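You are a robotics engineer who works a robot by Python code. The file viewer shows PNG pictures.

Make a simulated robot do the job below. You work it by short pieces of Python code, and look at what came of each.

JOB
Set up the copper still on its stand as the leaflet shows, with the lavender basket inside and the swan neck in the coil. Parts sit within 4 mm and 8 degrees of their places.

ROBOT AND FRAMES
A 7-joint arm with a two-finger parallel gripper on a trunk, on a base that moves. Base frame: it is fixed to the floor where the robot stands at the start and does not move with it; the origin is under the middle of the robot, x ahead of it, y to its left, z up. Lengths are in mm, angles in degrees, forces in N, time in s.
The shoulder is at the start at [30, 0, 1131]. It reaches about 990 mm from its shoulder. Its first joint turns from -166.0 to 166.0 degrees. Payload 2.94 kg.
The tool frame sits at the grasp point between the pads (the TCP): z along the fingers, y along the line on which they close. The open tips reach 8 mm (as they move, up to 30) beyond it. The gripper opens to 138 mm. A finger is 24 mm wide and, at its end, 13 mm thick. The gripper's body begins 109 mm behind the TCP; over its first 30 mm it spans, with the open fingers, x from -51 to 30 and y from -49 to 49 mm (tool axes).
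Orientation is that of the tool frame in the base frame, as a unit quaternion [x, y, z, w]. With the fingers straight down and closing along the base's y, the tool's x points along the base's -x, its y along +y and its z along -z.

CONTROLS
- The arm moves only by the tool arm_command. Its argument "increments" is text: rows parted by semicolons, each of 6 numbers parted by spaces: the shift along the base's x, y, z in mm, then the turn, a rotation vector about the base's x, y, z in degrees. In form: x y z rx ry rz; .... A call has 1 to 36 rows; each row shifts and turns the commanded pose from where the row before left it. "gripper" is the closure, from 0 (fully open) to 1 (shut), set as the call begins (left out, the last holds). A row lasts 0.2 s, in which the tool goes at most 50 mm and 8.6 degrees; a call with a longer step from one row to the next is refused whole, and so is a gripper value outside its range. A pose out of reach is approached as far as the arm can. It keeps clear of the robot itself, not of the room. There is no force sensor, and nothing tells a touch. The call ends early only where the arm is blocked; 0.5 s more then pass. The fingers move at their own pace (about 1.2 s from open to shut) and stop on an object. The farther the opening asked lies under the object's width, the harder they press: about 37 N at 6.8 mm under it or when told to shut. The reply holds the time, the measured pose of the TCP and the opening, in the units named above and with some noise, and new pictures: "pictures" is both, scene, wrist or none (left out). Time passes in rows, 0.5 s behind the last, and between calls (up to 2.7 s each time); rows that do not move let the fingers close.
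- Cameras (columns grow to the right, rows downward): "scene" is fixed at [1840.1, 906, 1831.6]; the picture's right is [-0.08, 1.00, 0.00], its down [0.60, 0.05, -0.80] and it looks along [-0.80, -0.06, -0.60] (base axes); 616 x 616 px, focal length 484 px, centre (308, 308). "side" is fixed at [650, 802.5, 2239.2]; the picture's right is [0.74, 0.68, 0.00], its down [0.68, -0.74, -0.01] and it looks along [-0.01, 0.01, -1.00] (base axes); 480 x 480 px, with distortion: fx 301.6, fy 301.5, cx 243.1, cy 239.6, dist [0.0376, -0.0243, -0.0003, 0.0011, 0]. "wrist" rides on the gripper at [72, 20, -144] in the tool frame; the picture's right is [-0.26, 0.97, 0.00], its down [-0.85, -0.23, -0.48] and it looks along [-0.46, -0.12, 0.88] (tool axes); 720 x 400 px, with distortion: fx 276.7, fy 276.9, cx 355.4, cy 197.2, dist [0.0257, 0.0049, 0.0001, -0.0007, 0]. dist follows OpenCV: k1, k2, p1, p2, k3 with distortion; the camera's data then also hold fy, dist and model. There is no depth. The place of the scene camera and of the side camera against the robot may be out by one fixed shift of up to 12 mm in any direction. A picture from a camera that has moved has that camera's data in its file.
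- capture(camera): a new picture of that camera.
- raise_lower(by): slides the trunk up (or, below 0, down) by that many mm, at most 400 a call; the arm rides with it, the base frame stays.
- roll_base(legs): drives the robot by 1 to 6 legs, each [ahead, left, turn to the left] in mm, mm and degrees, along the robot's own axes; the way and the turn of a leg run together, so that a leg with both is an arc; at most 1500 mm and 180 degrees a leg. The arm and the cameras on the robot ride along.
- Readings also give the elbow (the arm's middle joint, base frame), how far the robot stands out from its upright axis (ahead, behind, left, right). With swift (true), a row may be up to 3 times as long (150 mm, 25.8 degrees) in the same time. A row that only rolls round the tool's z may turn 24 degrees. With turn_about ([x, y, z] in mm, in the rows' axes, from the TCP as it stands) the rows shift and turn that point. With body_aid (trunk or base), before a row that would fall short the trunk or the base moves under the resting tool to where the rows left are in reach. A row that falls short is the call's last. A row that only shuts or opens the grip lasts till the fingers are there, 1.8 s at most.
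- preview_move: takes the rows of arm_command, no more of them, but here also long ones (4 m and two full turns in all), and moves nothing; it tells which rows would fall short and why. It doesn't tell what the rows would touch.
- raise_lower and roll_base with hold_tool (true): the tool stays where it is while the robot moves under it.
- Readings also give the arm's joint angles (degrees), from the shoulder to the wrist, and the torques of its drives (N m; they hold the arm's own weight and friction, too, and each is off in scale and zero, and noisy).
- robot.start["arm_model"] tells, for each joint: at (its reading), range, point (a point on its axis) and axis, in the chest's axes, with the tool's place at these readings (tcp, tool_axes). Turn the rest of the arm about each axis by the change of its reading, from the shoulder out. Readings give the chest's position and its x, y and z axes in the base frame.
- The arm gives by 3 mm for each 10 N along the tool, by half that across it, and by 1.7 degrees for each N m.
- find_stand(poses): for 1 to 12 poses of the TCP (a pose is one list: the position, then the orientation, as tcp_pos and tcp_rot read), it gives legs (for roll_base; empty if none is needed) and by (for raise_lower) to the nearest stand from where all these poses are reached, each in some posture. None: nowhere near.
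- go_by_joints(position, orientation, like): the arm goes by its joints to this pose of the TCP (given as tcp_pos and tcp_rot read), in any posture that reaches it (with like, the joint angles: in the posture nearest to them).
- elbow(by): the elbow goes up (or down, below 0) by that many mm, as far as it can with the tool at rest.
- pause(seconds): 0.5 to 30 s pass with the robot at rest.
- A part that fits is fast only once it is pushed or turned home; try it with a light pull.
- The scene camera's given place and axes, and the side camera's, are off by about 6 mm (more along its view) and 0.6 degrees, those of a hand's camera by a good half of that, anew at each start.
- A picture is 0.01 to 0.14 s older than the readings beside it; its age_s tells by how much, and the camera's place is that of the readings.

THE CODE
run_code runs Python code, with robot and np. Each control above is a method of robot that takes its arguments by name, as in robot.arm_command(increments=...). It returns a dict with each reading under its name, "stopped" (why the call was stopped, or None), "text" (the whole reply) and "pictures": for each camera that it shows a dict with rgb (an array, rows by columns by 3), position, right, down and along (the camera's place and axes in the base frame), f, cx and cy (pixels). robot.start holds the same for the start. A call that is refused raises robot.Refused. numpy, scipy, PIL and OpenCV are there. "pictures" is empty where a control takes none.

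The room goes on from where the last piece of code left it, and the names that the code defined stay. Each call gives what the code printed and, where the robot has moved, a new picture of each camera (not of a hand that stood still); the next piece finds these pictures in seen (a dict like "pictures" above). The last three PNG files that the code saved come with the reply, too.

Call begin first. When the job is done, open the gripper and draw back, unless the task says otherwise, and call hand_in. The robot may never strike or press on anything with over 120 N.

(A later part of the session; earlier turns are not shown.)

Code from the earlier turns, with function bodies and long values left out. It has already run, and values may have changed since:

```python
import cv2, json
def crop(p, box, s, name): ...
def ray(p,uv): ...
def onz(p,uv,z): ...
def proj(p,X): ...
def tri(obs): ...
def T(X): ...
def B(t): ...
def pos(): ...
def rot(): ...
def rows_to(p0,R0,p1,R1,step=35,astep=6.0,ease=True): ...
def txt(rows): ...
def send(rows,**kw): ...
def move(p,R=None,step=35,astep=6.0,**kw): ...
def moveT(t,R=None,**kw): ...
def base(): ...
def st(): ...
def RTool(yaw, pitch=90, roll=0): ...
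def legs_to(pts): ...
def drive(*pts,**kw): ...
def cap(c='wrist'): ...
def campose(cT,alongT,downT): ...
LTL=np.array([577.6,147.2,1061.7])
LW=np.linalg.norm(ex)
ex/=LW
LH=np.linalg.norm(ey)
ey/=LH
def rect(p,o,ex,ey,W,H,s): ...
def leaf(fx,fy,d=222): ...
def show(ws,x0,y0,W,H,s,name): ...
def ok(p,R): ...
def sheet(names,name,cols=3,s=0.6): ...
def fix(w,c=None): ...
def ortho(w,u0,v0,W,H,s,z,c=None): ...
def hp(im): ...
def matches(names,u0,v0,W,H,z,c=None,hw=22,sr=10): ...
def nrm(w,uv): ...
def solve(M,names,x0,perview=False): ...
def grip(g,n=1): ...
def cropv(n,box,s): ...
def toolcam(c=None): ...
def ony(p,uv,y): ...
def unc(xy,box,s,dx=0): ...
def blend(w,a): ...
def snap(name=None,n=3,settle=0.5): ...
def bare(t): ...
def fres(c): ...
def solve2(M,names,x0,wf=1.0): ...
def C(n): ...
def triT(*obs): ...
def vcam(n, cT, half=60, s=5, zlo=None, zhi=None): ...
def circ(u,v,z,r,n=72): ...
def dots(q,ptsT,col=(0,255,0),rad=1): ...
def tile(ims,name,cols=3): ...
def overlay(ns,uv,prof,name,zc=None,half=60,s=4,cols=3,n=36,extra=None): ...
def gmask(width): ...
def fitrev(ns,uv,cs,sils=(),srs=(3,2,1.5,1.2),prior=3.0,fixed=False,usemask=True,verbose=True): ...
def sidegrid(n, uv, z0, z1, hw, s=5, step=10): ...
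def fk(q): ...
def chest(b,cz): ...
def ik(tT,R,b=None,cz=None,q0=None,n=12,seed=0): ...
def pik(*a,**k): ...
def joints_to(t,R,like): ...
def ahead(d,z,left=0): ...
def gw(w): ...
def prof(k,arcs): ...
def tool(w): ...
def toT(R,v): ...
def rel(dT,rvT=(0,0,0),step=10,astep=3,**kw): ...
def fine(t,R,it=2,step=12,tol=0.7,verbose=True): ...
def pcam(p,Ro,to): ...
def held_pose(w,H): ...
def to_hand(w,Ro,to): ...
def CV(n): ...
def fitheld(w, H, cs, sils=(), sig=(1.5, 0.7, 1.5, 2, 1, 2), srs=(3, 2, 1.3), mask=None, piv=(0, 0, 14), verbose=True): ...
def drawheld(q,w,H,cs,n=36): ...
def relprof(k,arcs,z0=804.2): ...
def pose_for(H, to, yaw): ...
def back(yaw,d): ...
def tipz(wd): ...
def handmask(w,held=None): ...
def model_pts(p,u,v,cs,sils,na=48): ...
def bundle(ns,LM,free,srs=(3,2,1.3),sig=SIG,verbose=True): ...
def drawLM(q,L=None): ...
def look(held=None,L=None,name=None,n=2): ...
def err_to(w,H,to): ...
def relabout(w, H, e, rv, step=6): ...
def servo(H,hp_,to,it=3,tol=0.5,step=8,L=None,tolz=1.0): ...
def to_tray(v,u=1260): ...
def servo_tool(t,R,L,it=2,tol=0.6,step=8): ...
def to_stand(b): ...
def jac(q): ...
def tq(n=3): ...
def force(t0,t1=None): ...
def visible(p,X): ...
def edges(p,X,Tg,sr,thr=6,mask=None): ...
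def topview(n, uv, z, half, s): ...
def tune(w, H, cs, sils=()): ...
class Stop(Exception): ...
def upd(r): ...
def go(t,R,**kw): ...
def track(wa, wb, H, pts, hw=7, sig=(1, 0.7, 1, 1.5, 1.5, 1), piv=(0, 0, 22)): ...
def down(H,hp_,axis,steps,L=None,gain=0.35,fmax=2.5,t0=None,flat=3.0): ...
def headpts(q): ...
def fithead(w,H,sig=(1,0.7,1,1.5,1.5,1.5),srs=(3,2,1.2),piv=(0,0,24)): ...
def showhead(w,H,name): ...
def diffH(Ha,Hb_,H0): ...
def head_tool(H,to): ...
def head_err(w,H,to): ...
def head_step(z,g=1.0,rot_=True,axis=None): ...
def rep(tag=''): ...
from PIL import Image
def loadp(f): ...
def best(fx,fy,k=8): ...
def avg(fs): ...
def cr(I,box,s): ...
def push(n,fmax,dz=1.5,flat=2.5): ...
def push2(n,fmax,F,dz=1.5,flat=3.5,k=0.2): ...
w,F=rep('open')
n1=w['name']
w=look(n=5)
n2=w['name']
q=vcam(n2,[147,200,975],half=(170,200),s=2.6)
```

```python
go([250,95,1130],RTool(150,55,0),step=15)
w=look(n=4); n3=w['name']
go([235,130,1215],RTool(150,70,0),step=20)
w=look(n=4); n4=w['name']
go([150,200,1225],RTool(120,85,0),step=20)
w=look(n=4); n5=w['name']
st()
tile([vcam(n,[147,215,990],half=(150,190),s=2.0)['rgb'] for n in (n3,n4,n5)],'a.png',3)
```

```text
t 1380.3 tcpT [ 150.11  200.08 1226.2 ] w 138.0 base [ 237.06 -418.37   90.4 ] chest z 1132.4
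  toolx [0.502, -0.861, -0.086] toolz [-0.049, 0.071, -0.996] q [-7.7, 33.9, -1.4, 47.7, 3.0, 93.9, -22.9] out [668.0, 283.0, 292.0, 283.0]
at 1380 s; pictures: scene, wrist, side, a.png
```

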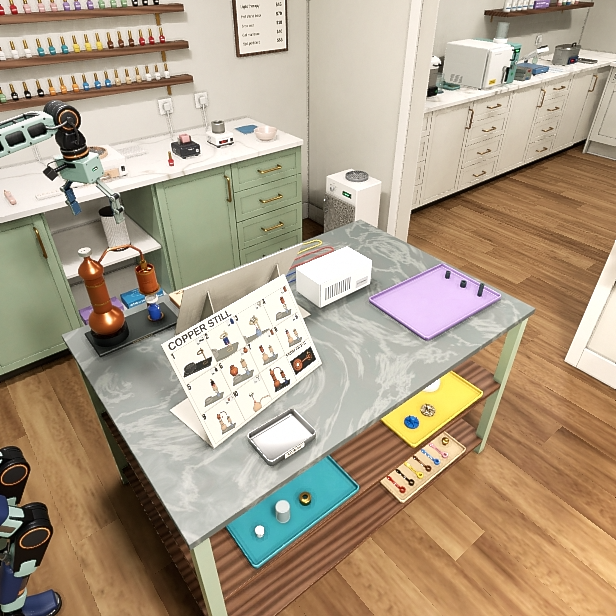

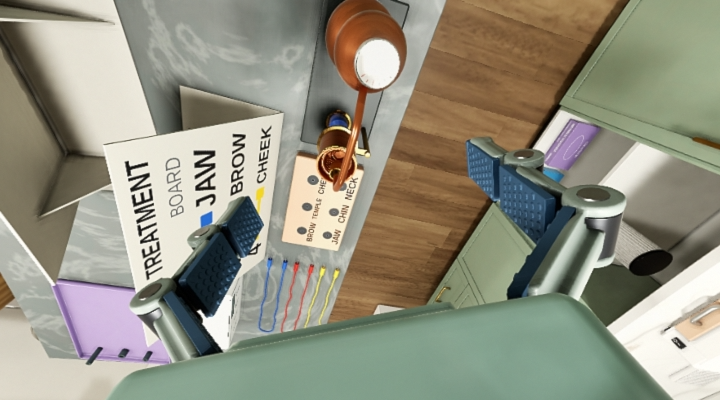

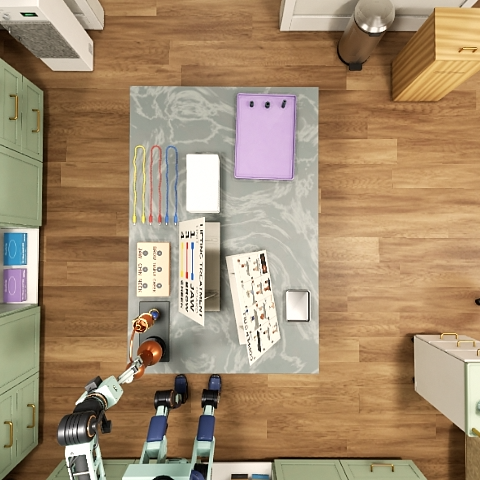

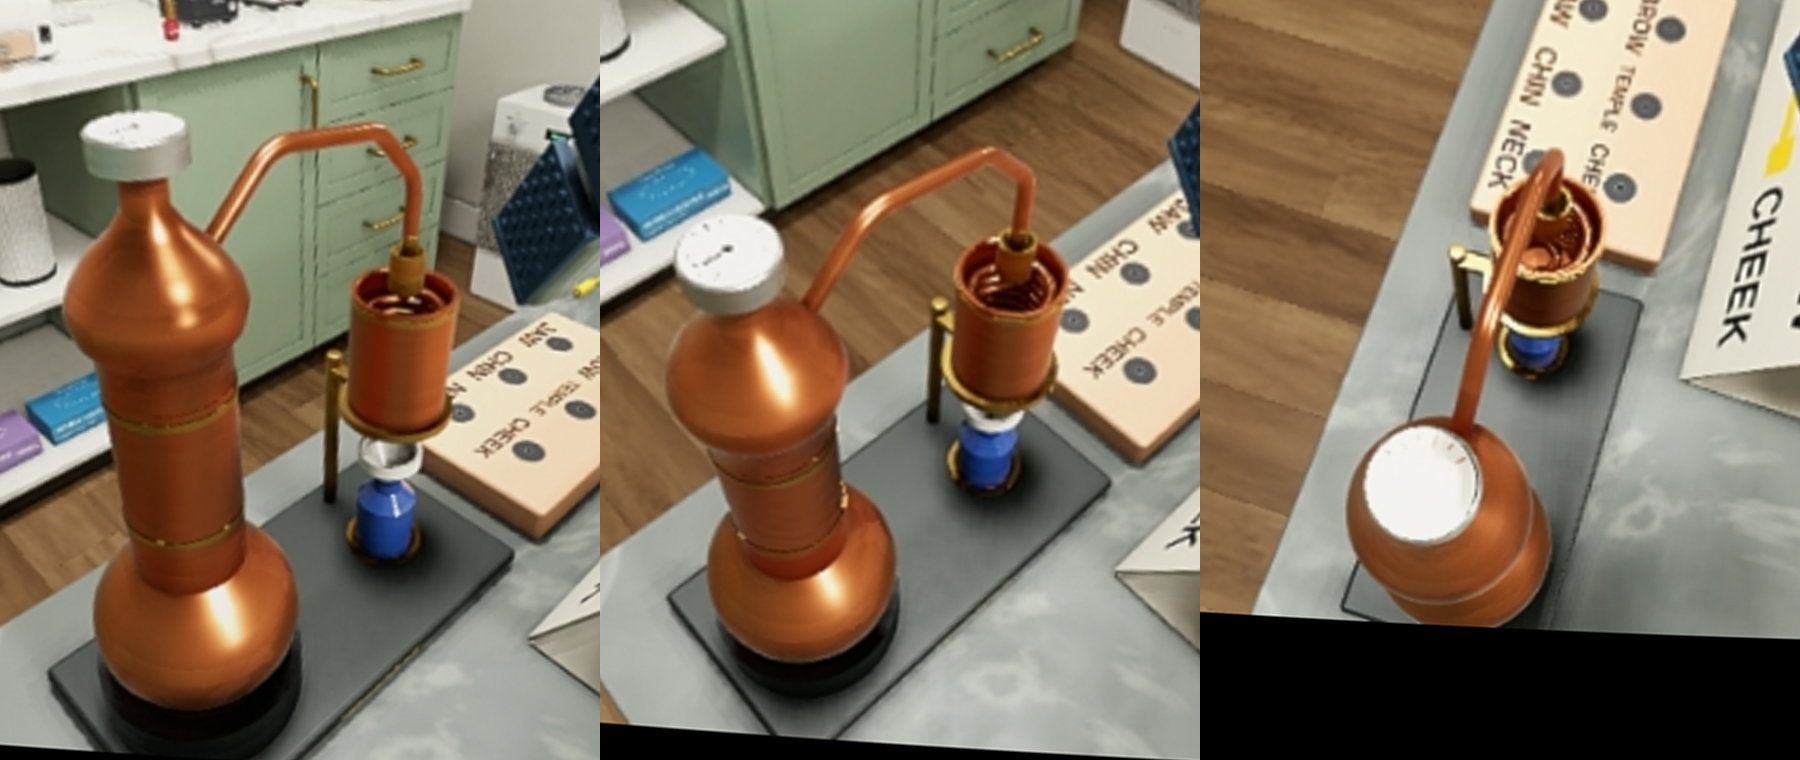

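```python
NS=[n2,n3,n4,n5]
print('dial');  fitrev(NS,(146.8,139.8),[(1132,17.5,'b'),(1120,17.9,'f')])
print('head');  fitrev(NS[:3],(147.3,139.6),[(1063.5,34.8,'f')])
print('column');fitrev(NS[:3],(147.5,139.6),[(1015,27.7,None),(962,27.6,None)],[(0,1)])
print('pot');   fitrev(NS[:3],(147.5,139.4),[(924.3,27.7,'f'),(876,53.5,'f')])
print('bucket');fitrev(NS,(146.9,293.3),[(1011.5,26.6,'a'),(1000,28.6,None),(945,29,None)],[(1,2)])
print('cup');   fitrev(NS[:3],(146.9,294),[(1035,10.1,None),(1015,10.6,None)],[(0,1)])
print('funnel');fitrev(NS[:2],(146.3,293.6),[(899,20.1,'a'),(890.5,20,'f')])
print('bottle');fitrev(NS[:3],(146.4,293.3),[(845,18.8,None),(824,18.6,None)],[(0,1)])
# leaflet finished picture, rectified
pa=[loadp('pics/%03d_wrist.json'%i) for i in (24,25,26,27)]
x0,y0,Wd,Hd,s_=LW*0.5,LH*0.66,LW*0.27,LH*0.34,9
im=np.mean([rect(p,LTL+ex*x0+ey*y0,ex,ey,Wd,Hd,s_).astype(float) for p in pa],0).astype(np.uint8)
LEAF=im.copy(); Image.fromarray(im).save('a.png'); print(im.shape)
```

```text
dial
uv [146.46 139.56] z,r [[1131.8, 17.1], [1119.8, 18.0]] med px 0.17
head
uv [148.99 138.5 ] z,r [[1064.2, 34.6]] med px 0.22
column
uv [144.89 141.01] z,r [[1015.0, 28.1], [962.0, 28.1]] med px 0.15
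pot
uv [147.13 139.82] z,r [[924.1, 28.0], [868.2, 51.7]] med px 0.16
bucket
uv [146.64 293.61] z,r [[1011.2, 26.3], [1000.0, 29.0], [945.0, 28.1]] med px 0.30
cup
uv [100.55 354.2 ] z,r [[1034.9, 8.9], [1015.0, 10.7]] med px 0.41
funnel
uv [144.47 293.07] z,r [[898.3, 18.5], [890.5, 21.8]] med px 0.26
bottle
uv [144.1  296.41] z,r [[845.0, 19.1], [824.0, 18.5]] med px 0.12
(933, 1025, 3)
at 1380 s; pictures: a.png
```

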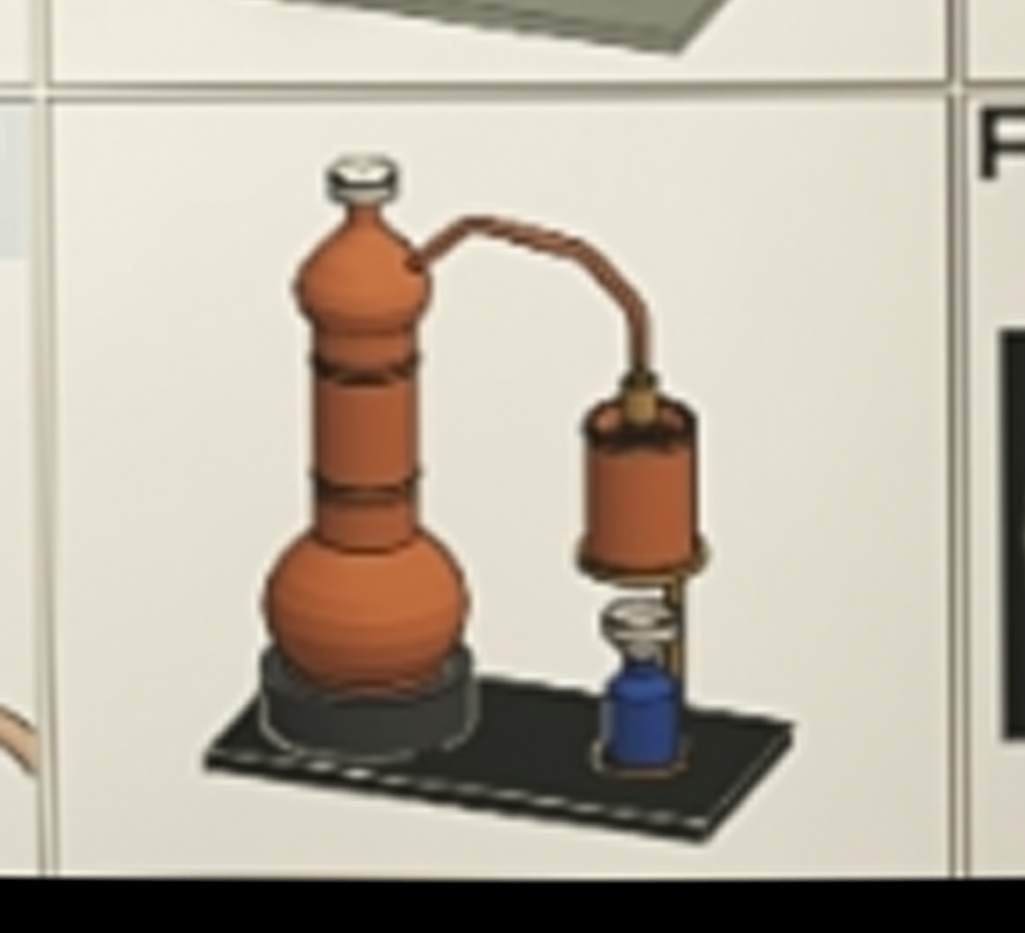

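```python
go([110,110,1235],RTool(80,75,0),step=20)
go([70,105,1215],RTool(55,70,0),step=20)
w=look(n=4); n6=w['name']
go([50,150,1195],RTool(45,70,0),step=15)
w=look(n=4); n7=w['name']
st()
NS=[n2,n3,n4,n6,n7]
R_={}
R_['dial']=fitrev(NS+[n5],(146.8,139.8),[(1132,17.5,'b'),(1120,17.9,'f')])
R_['head']=fitrev(NS,(147.3,139.6),[(1063.5,34.8,'f')])
R_['column']=fitrev(NS,(147.5,139.6),[(1015,27.7,None),(962,27.6,None)],[(0,1)])
R_['pot']=fitrev(NS,(147.5,139.4),[(924.3,27.7,'f'),(876,53.5,'f')])
R_['bucket']=fitrev(NS+[n5],(146.9,293.3),[(1011.5,26.6,'a'),(1000,28.6,None),(945,29,None)],[(1,2)])
R_['cup']=fitrev(NS,(146.9,294),[(1035,10.1,'f'),(1015,10.6,None)],[(0,1)],srs=(2,1.5,1.2))
R_['funnel']=fitrev(NS,(146.3,293.6),[(899,20.1,'f'),(890.5,20,'f')],srs=(2,1.5,1.2))
R_['bottle']=fitrev(NS,(146.4,293.3),[(845,18.8,None),(824,18.6,None)],[(0,1)],srs=(2,1.5,1.2))
ims=[]
for n in (n3,n6,n7):
    q=vcam(n,[147,215,990],half=(150,190),s=2.0)
    for z,r in [(1132,18),(1063.5,34.8),(1029,28),(949,28),(924.3,27.7)]: dots(q,circ(146.8,139.2,z,r,24),(0,255,0),1)
    for z,r in [(1035,10),(1011.3,28),(899,20),(845,18.8)]: dots(q,circ(146.65,293.85,z,r,16),(0,255,255),1)
    ims.append(q['rgb'])
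tile(ims,'a.png',3)
tile([vcam(n,[146.7,294,1035],half=30,s=7)['rgb'] for n in (n2,n4,n6,n7)],'b.png',4)
```

```text
t 1387.6 tcpT [  49.34  148.66 1194.6 ] w 138.0 base [ 237.06 -418.37   90.4 ] chest z 1132.4
  toolx [-0.659, -0.665, -0.351] toolz [0.251, 0.245, -0.936] q [-33.6, 24.7, -8.1, 70.5, -16.4, 79.0, 73.9] out [633.0, 283.0, 309.0, 283.0]
uv [146.87 139.38] z,r [[1131.9, 17.4], [1119.8, 17.6]] med px 0.19
uv [146.51 139.49] z,r [[1063.7, 36.0]] med px 0.52
uv [147.48 139.63] z,r [[1015.0, 27.8], [962.0, 27.5]] med px 0.12
uv [147.38 139.72] z,r [[924.3, 28.0], [870.6, 52.2]] med px 0.13
uv [146.96 293.2 ] z,r [[1011.5, 26.1], [1000.0, 28.8], [945.0, 28.2]] med px 0.29
uv [145.78 293.85] z,r [[1034.8, 8.9], [1015.0, 9.8]] med px 0.29
uv [146.04 293.73] z,r [[899.0, 17.4], [889.6, 20.0]] med px 0.13
uv [146.31 293.26] z,r [[845.0, 18.1], [824.0, 19.3]] med px 0.23
at 1388 s; pictures: scene, wrist, side, a.png, b.png
```

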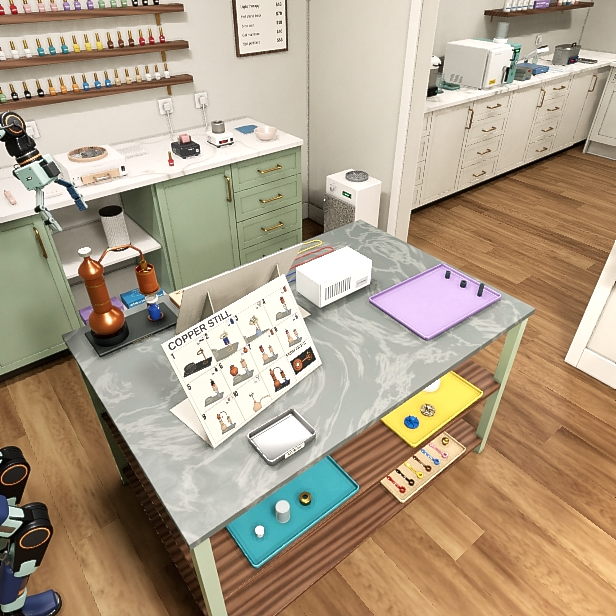

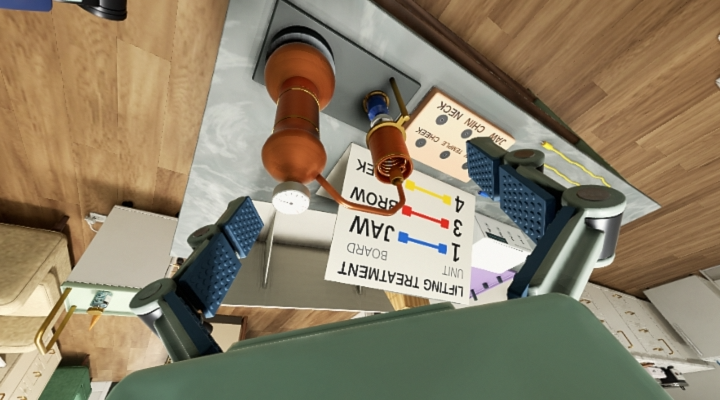

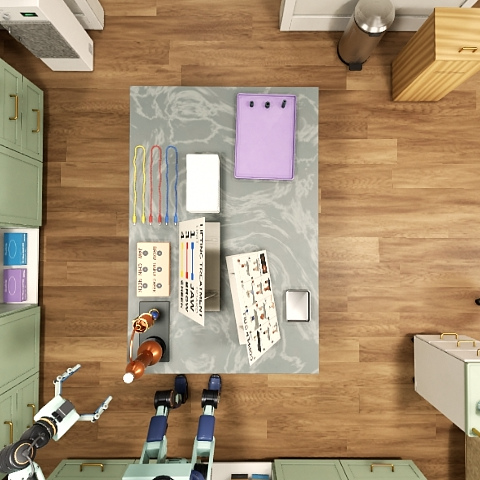

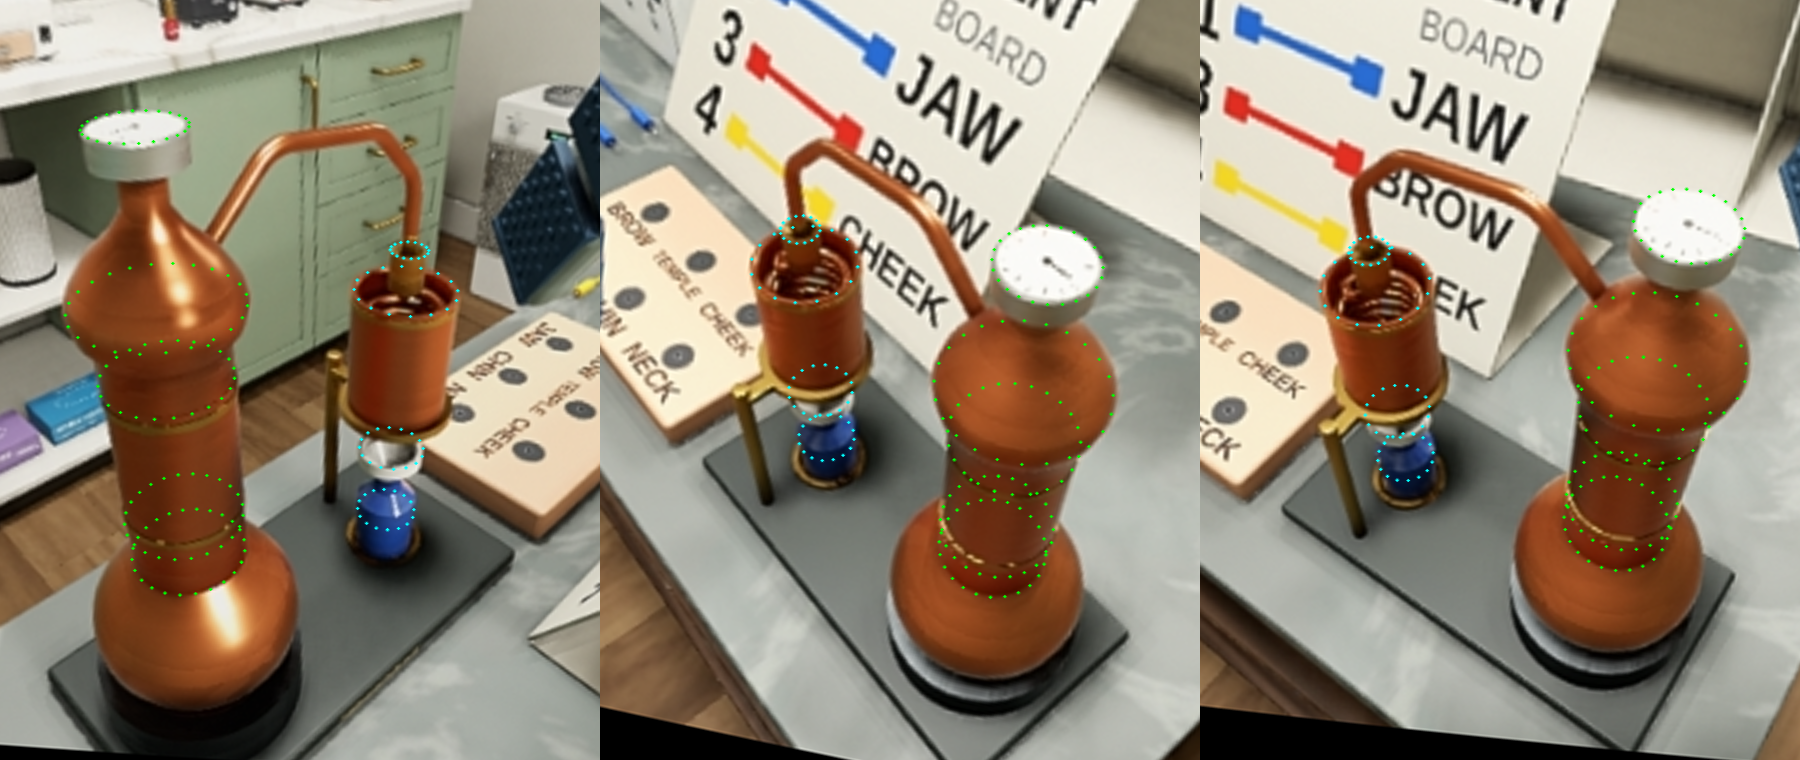

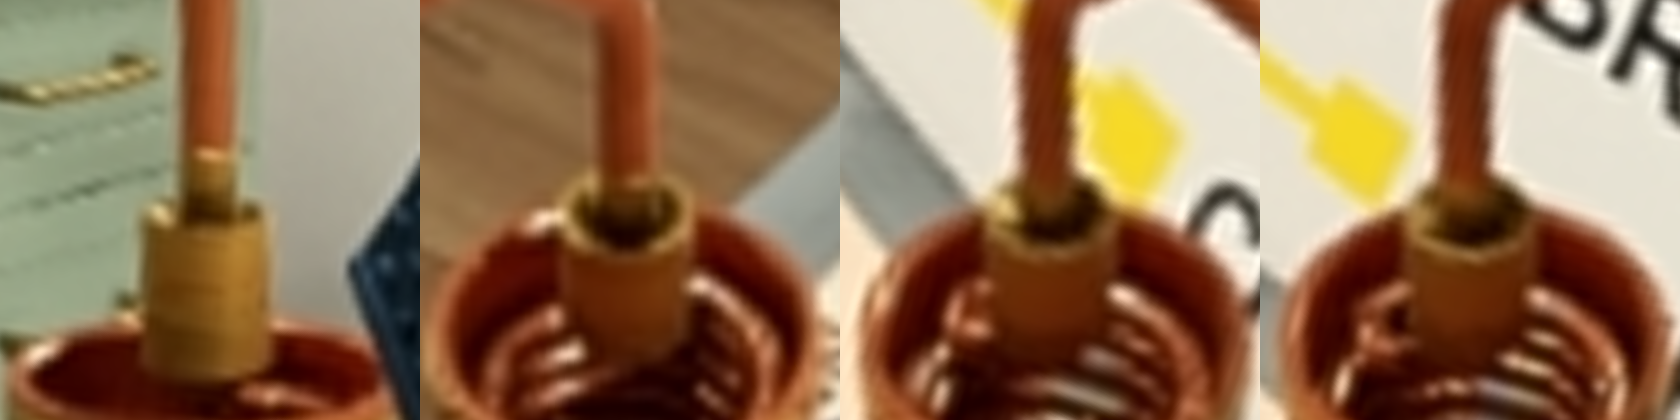

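```python
from scipy.optimize import least_squares
# orthographic fit to hand-picked fixed points of the leaflet picture
def ortho_p(x,P):
    s,az,el,ro,x0,y0=x; az,el,ro=np.radians([az,el,ro]); P=np.atleast_2d(P)-[146.8,139.2,817]
    r=np.array([-np.sin(az)*-1,np.cos(az),0]); r=np.array([-np.sin(az),np.cos(az),0]); t=np.array([np.cos(az),np.sin(az),0])
    X=P@r; Y=(P@t)*np.sin(el)-P[:,2]*np.cos(el)
    return np.c_[x0+s*(X*np.cos(ro)-Y*np.sin(ro)),y0+s*(X*np.sin(ro)+Y*np.cos(ro))]
def ext(x,c,z,r,k):
    p=ortho_p(x,circ(c[0],c[1],z,r,180)); return {'l':p[:,0].min(),'r':p[:,0].max(),'t':p[:,1].min(),'b':p[:,1].max()}[k]
Bc,Rc_=(146.8,139.2),(146.65,293.85)
obs=[(Bc,876,53.5,'l',265),(Bc,876,53.5,'r',468),(Bc,1063.5,35.2,'l',296),(Bc,1063.5,35.2,'r',430),(Bc,924.3,28,'b',550),
     (Rc_,934,36,'b',585),(Rc_,934,36,'l',577),(Rc_,934,36,'r',708),(Rc_,817,25,'b',777),(Bc,1116,9,'l',347),(Bc,816,56,'b',760)]
s=least_squares(lambda x:np.r_[[ext(x,*o[:4])-o[4] for o in obs],(x[2]-24)*0.5],[1.9,20,24,0,365,715],loss='soft_l1',f_scale=3); x=s.x; print(x,s.fun.round(1))
im=cv2.resize(LEAF,None,fx=1.5,fy=1.5,interpolation=cv2.INTER_CUBIC)
for c,z,r,col in [(Bc,1132,18,(255,0,0)),(Bc,1120,18,(255,0,0)),(Bc,1063.5,35,(0,255,0)),(Bc,1029,28,(0,255,0)),(Bc,949,28,(0,255,0)),(Bc,924.3,28,(0,255,0)),(Rc_,1035,9.5,(255,0,255)),(Rc_,1012,9.5,(255,0,255)),(Rc_,1011.3,28,(0,255,255)),(Rc_,899,20,(255,0,0)),(Rc_,890,20,(255,0,0))]:
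    for p in ortho_p(x,circ(c[0],c[1],z,r,int(10+r))): cv2.circle(im,tuple(int(v*1.5) for v in p),2,col,-1)
Image.fromarray(im[180:1300,280:1230]).save('a.png')
```

```text
[  1.91  21.09  25.8   -0.44 367.21 711.77] [-0.5  0.4  0.9  1.1  0.8 -0.2 -4.4  1.8 -0.5 -0.9 -0.1  0.9]
at 1388 s; pictures: a.png
```

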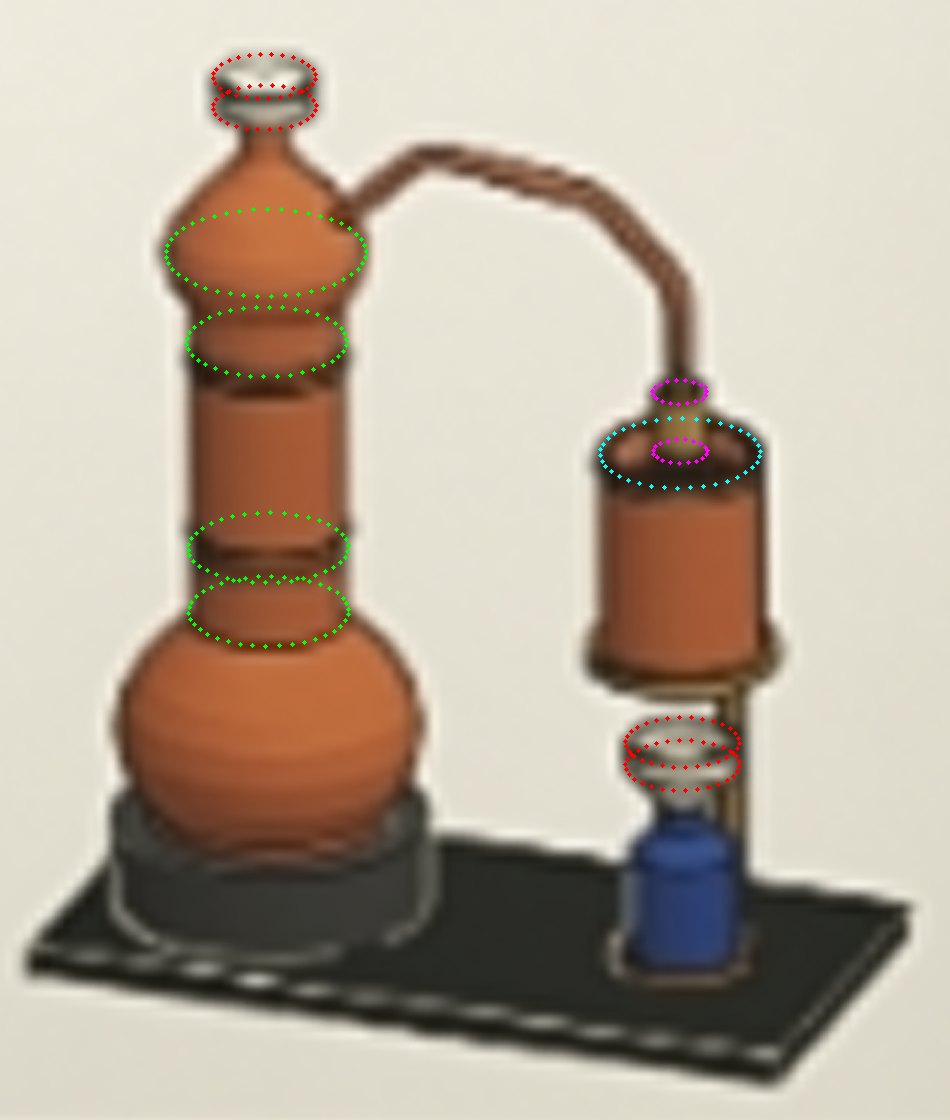

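```python
go([90,90,1300],RTool(70,72,0),step=20)
upd(robot.pause(seconds=4))
st()
w=look(n=3); n8=w['name']
t1=topview(n4,(146.8,139.4),1132,24,10); t2=topview(n6,(146.8,139.4),1132,24,10)
x0,y0,Wd,Hd,s_=LW*0.75,LH*0.70,LW*0.25,LH*0.28,9
im=np.mean([rect(p,LTL+ex*x0+ey*y0,ex,ey,Wd,Hd,s_).astype(float) for p in pa],0).astype(np.uint8)
Image.fromarray(im).save('b.png')
g=lambda t:(t['rgb'] if isinstance(t,dict) else np.asarray(t))
tile([g(t1),g(t2)],'a.png',2)
Image.fromarray(vcam(n8,[147,215,990],half=(150,190),s=2.0)['rgb']).save('c.png')
```

```text
t 1393.9 tcpT [  90.42   90.72 1299.5 ] w 138.0 base [ 237.06 -418.37   90.4 ] chest z 1132.4
  toolx [-0.333, -0.893, -0.303] toolz [0.103, 0.285, -0.953] q [-27.4, 9.4, -5.1, 73.5, -11.0, 84.1, 43.2] out [550.0, 283.0, 292.0, 283.0]
at 1394 s; pictures: scene, wrist, side, b.png, a.png, c.png
```

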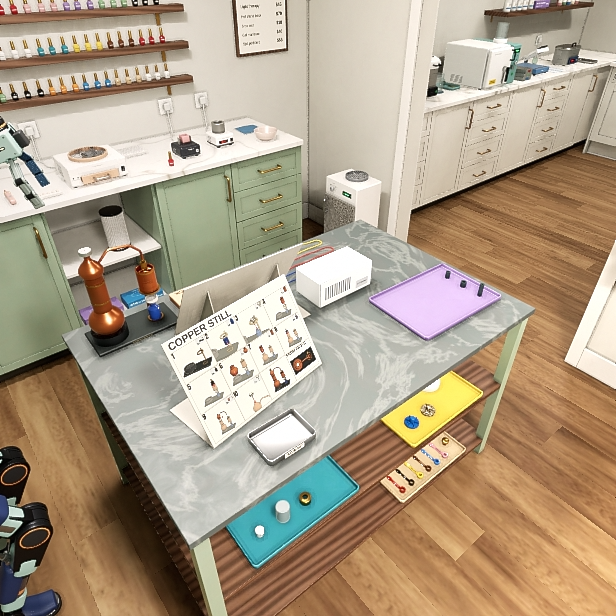

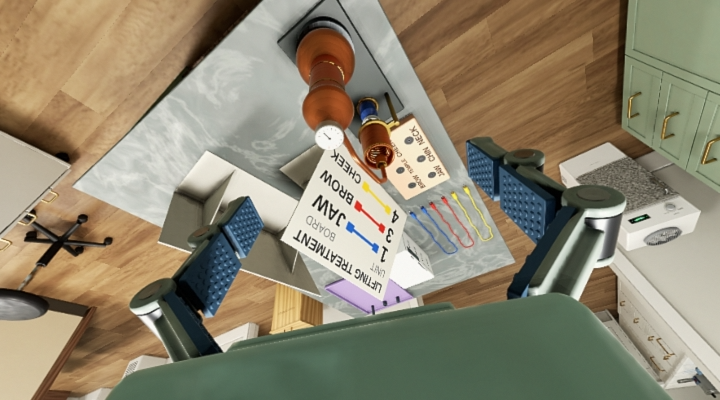

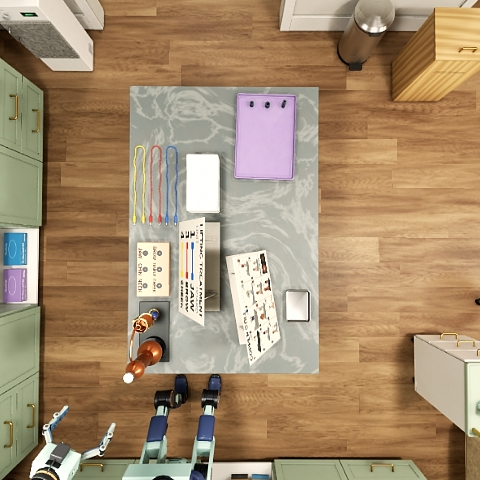

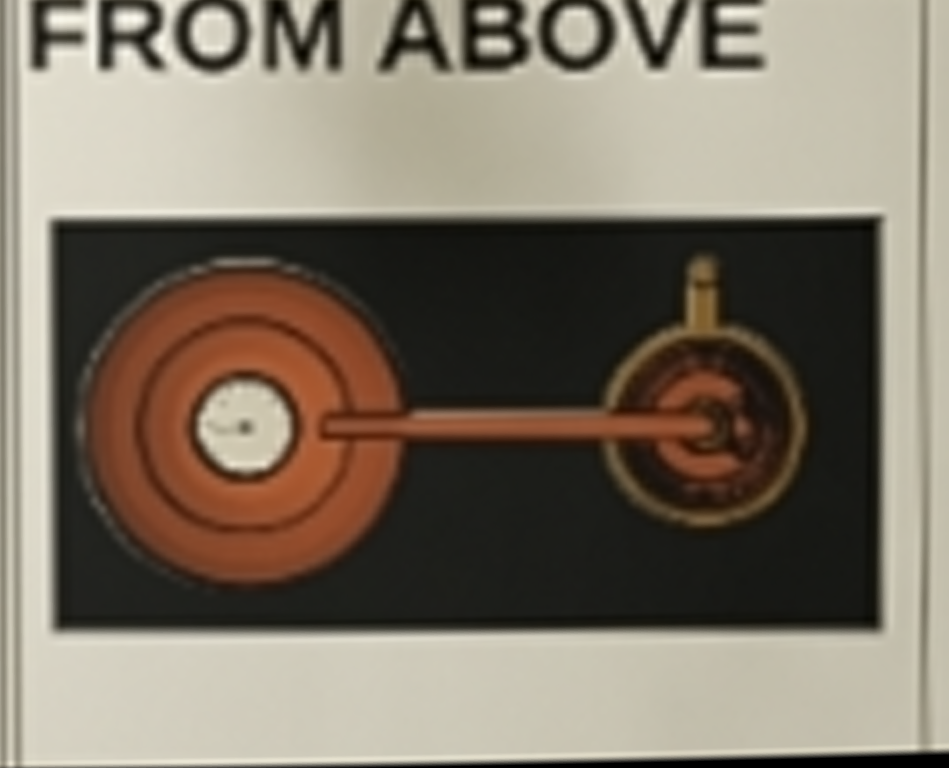

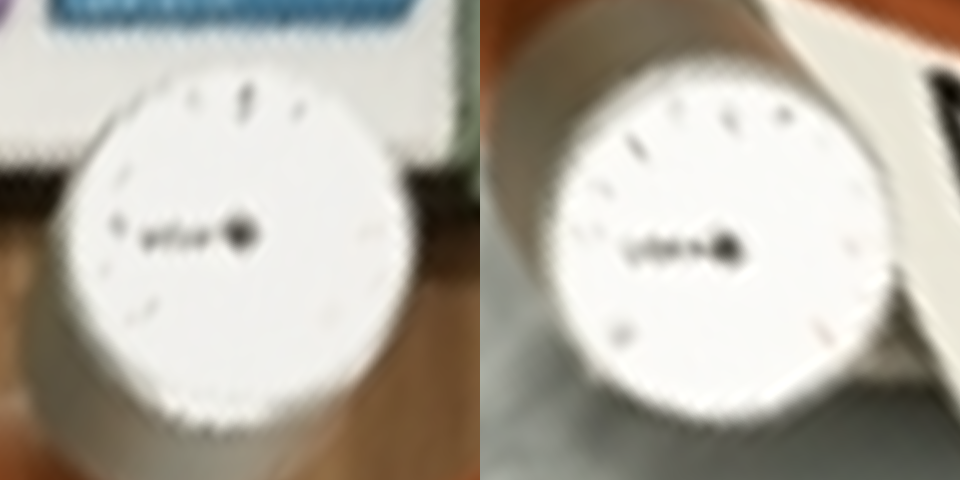

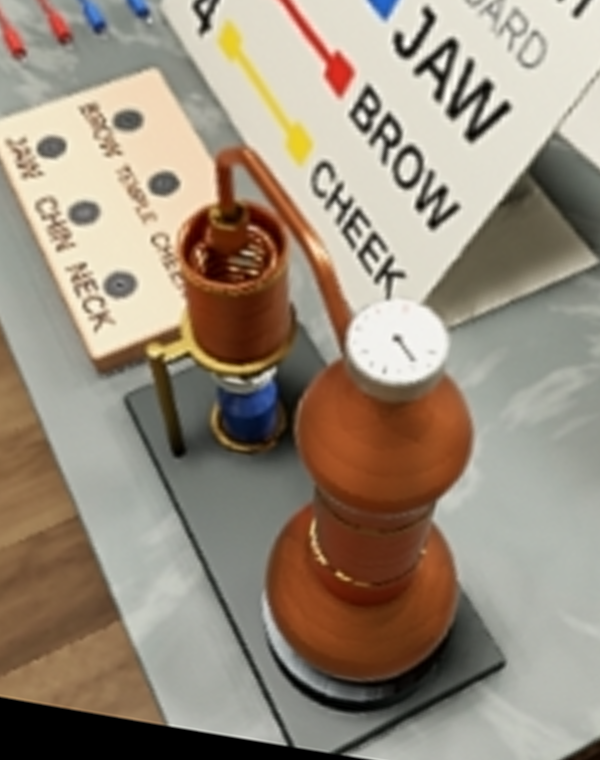

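Request:
hand_in()

```text
Handed in.
```

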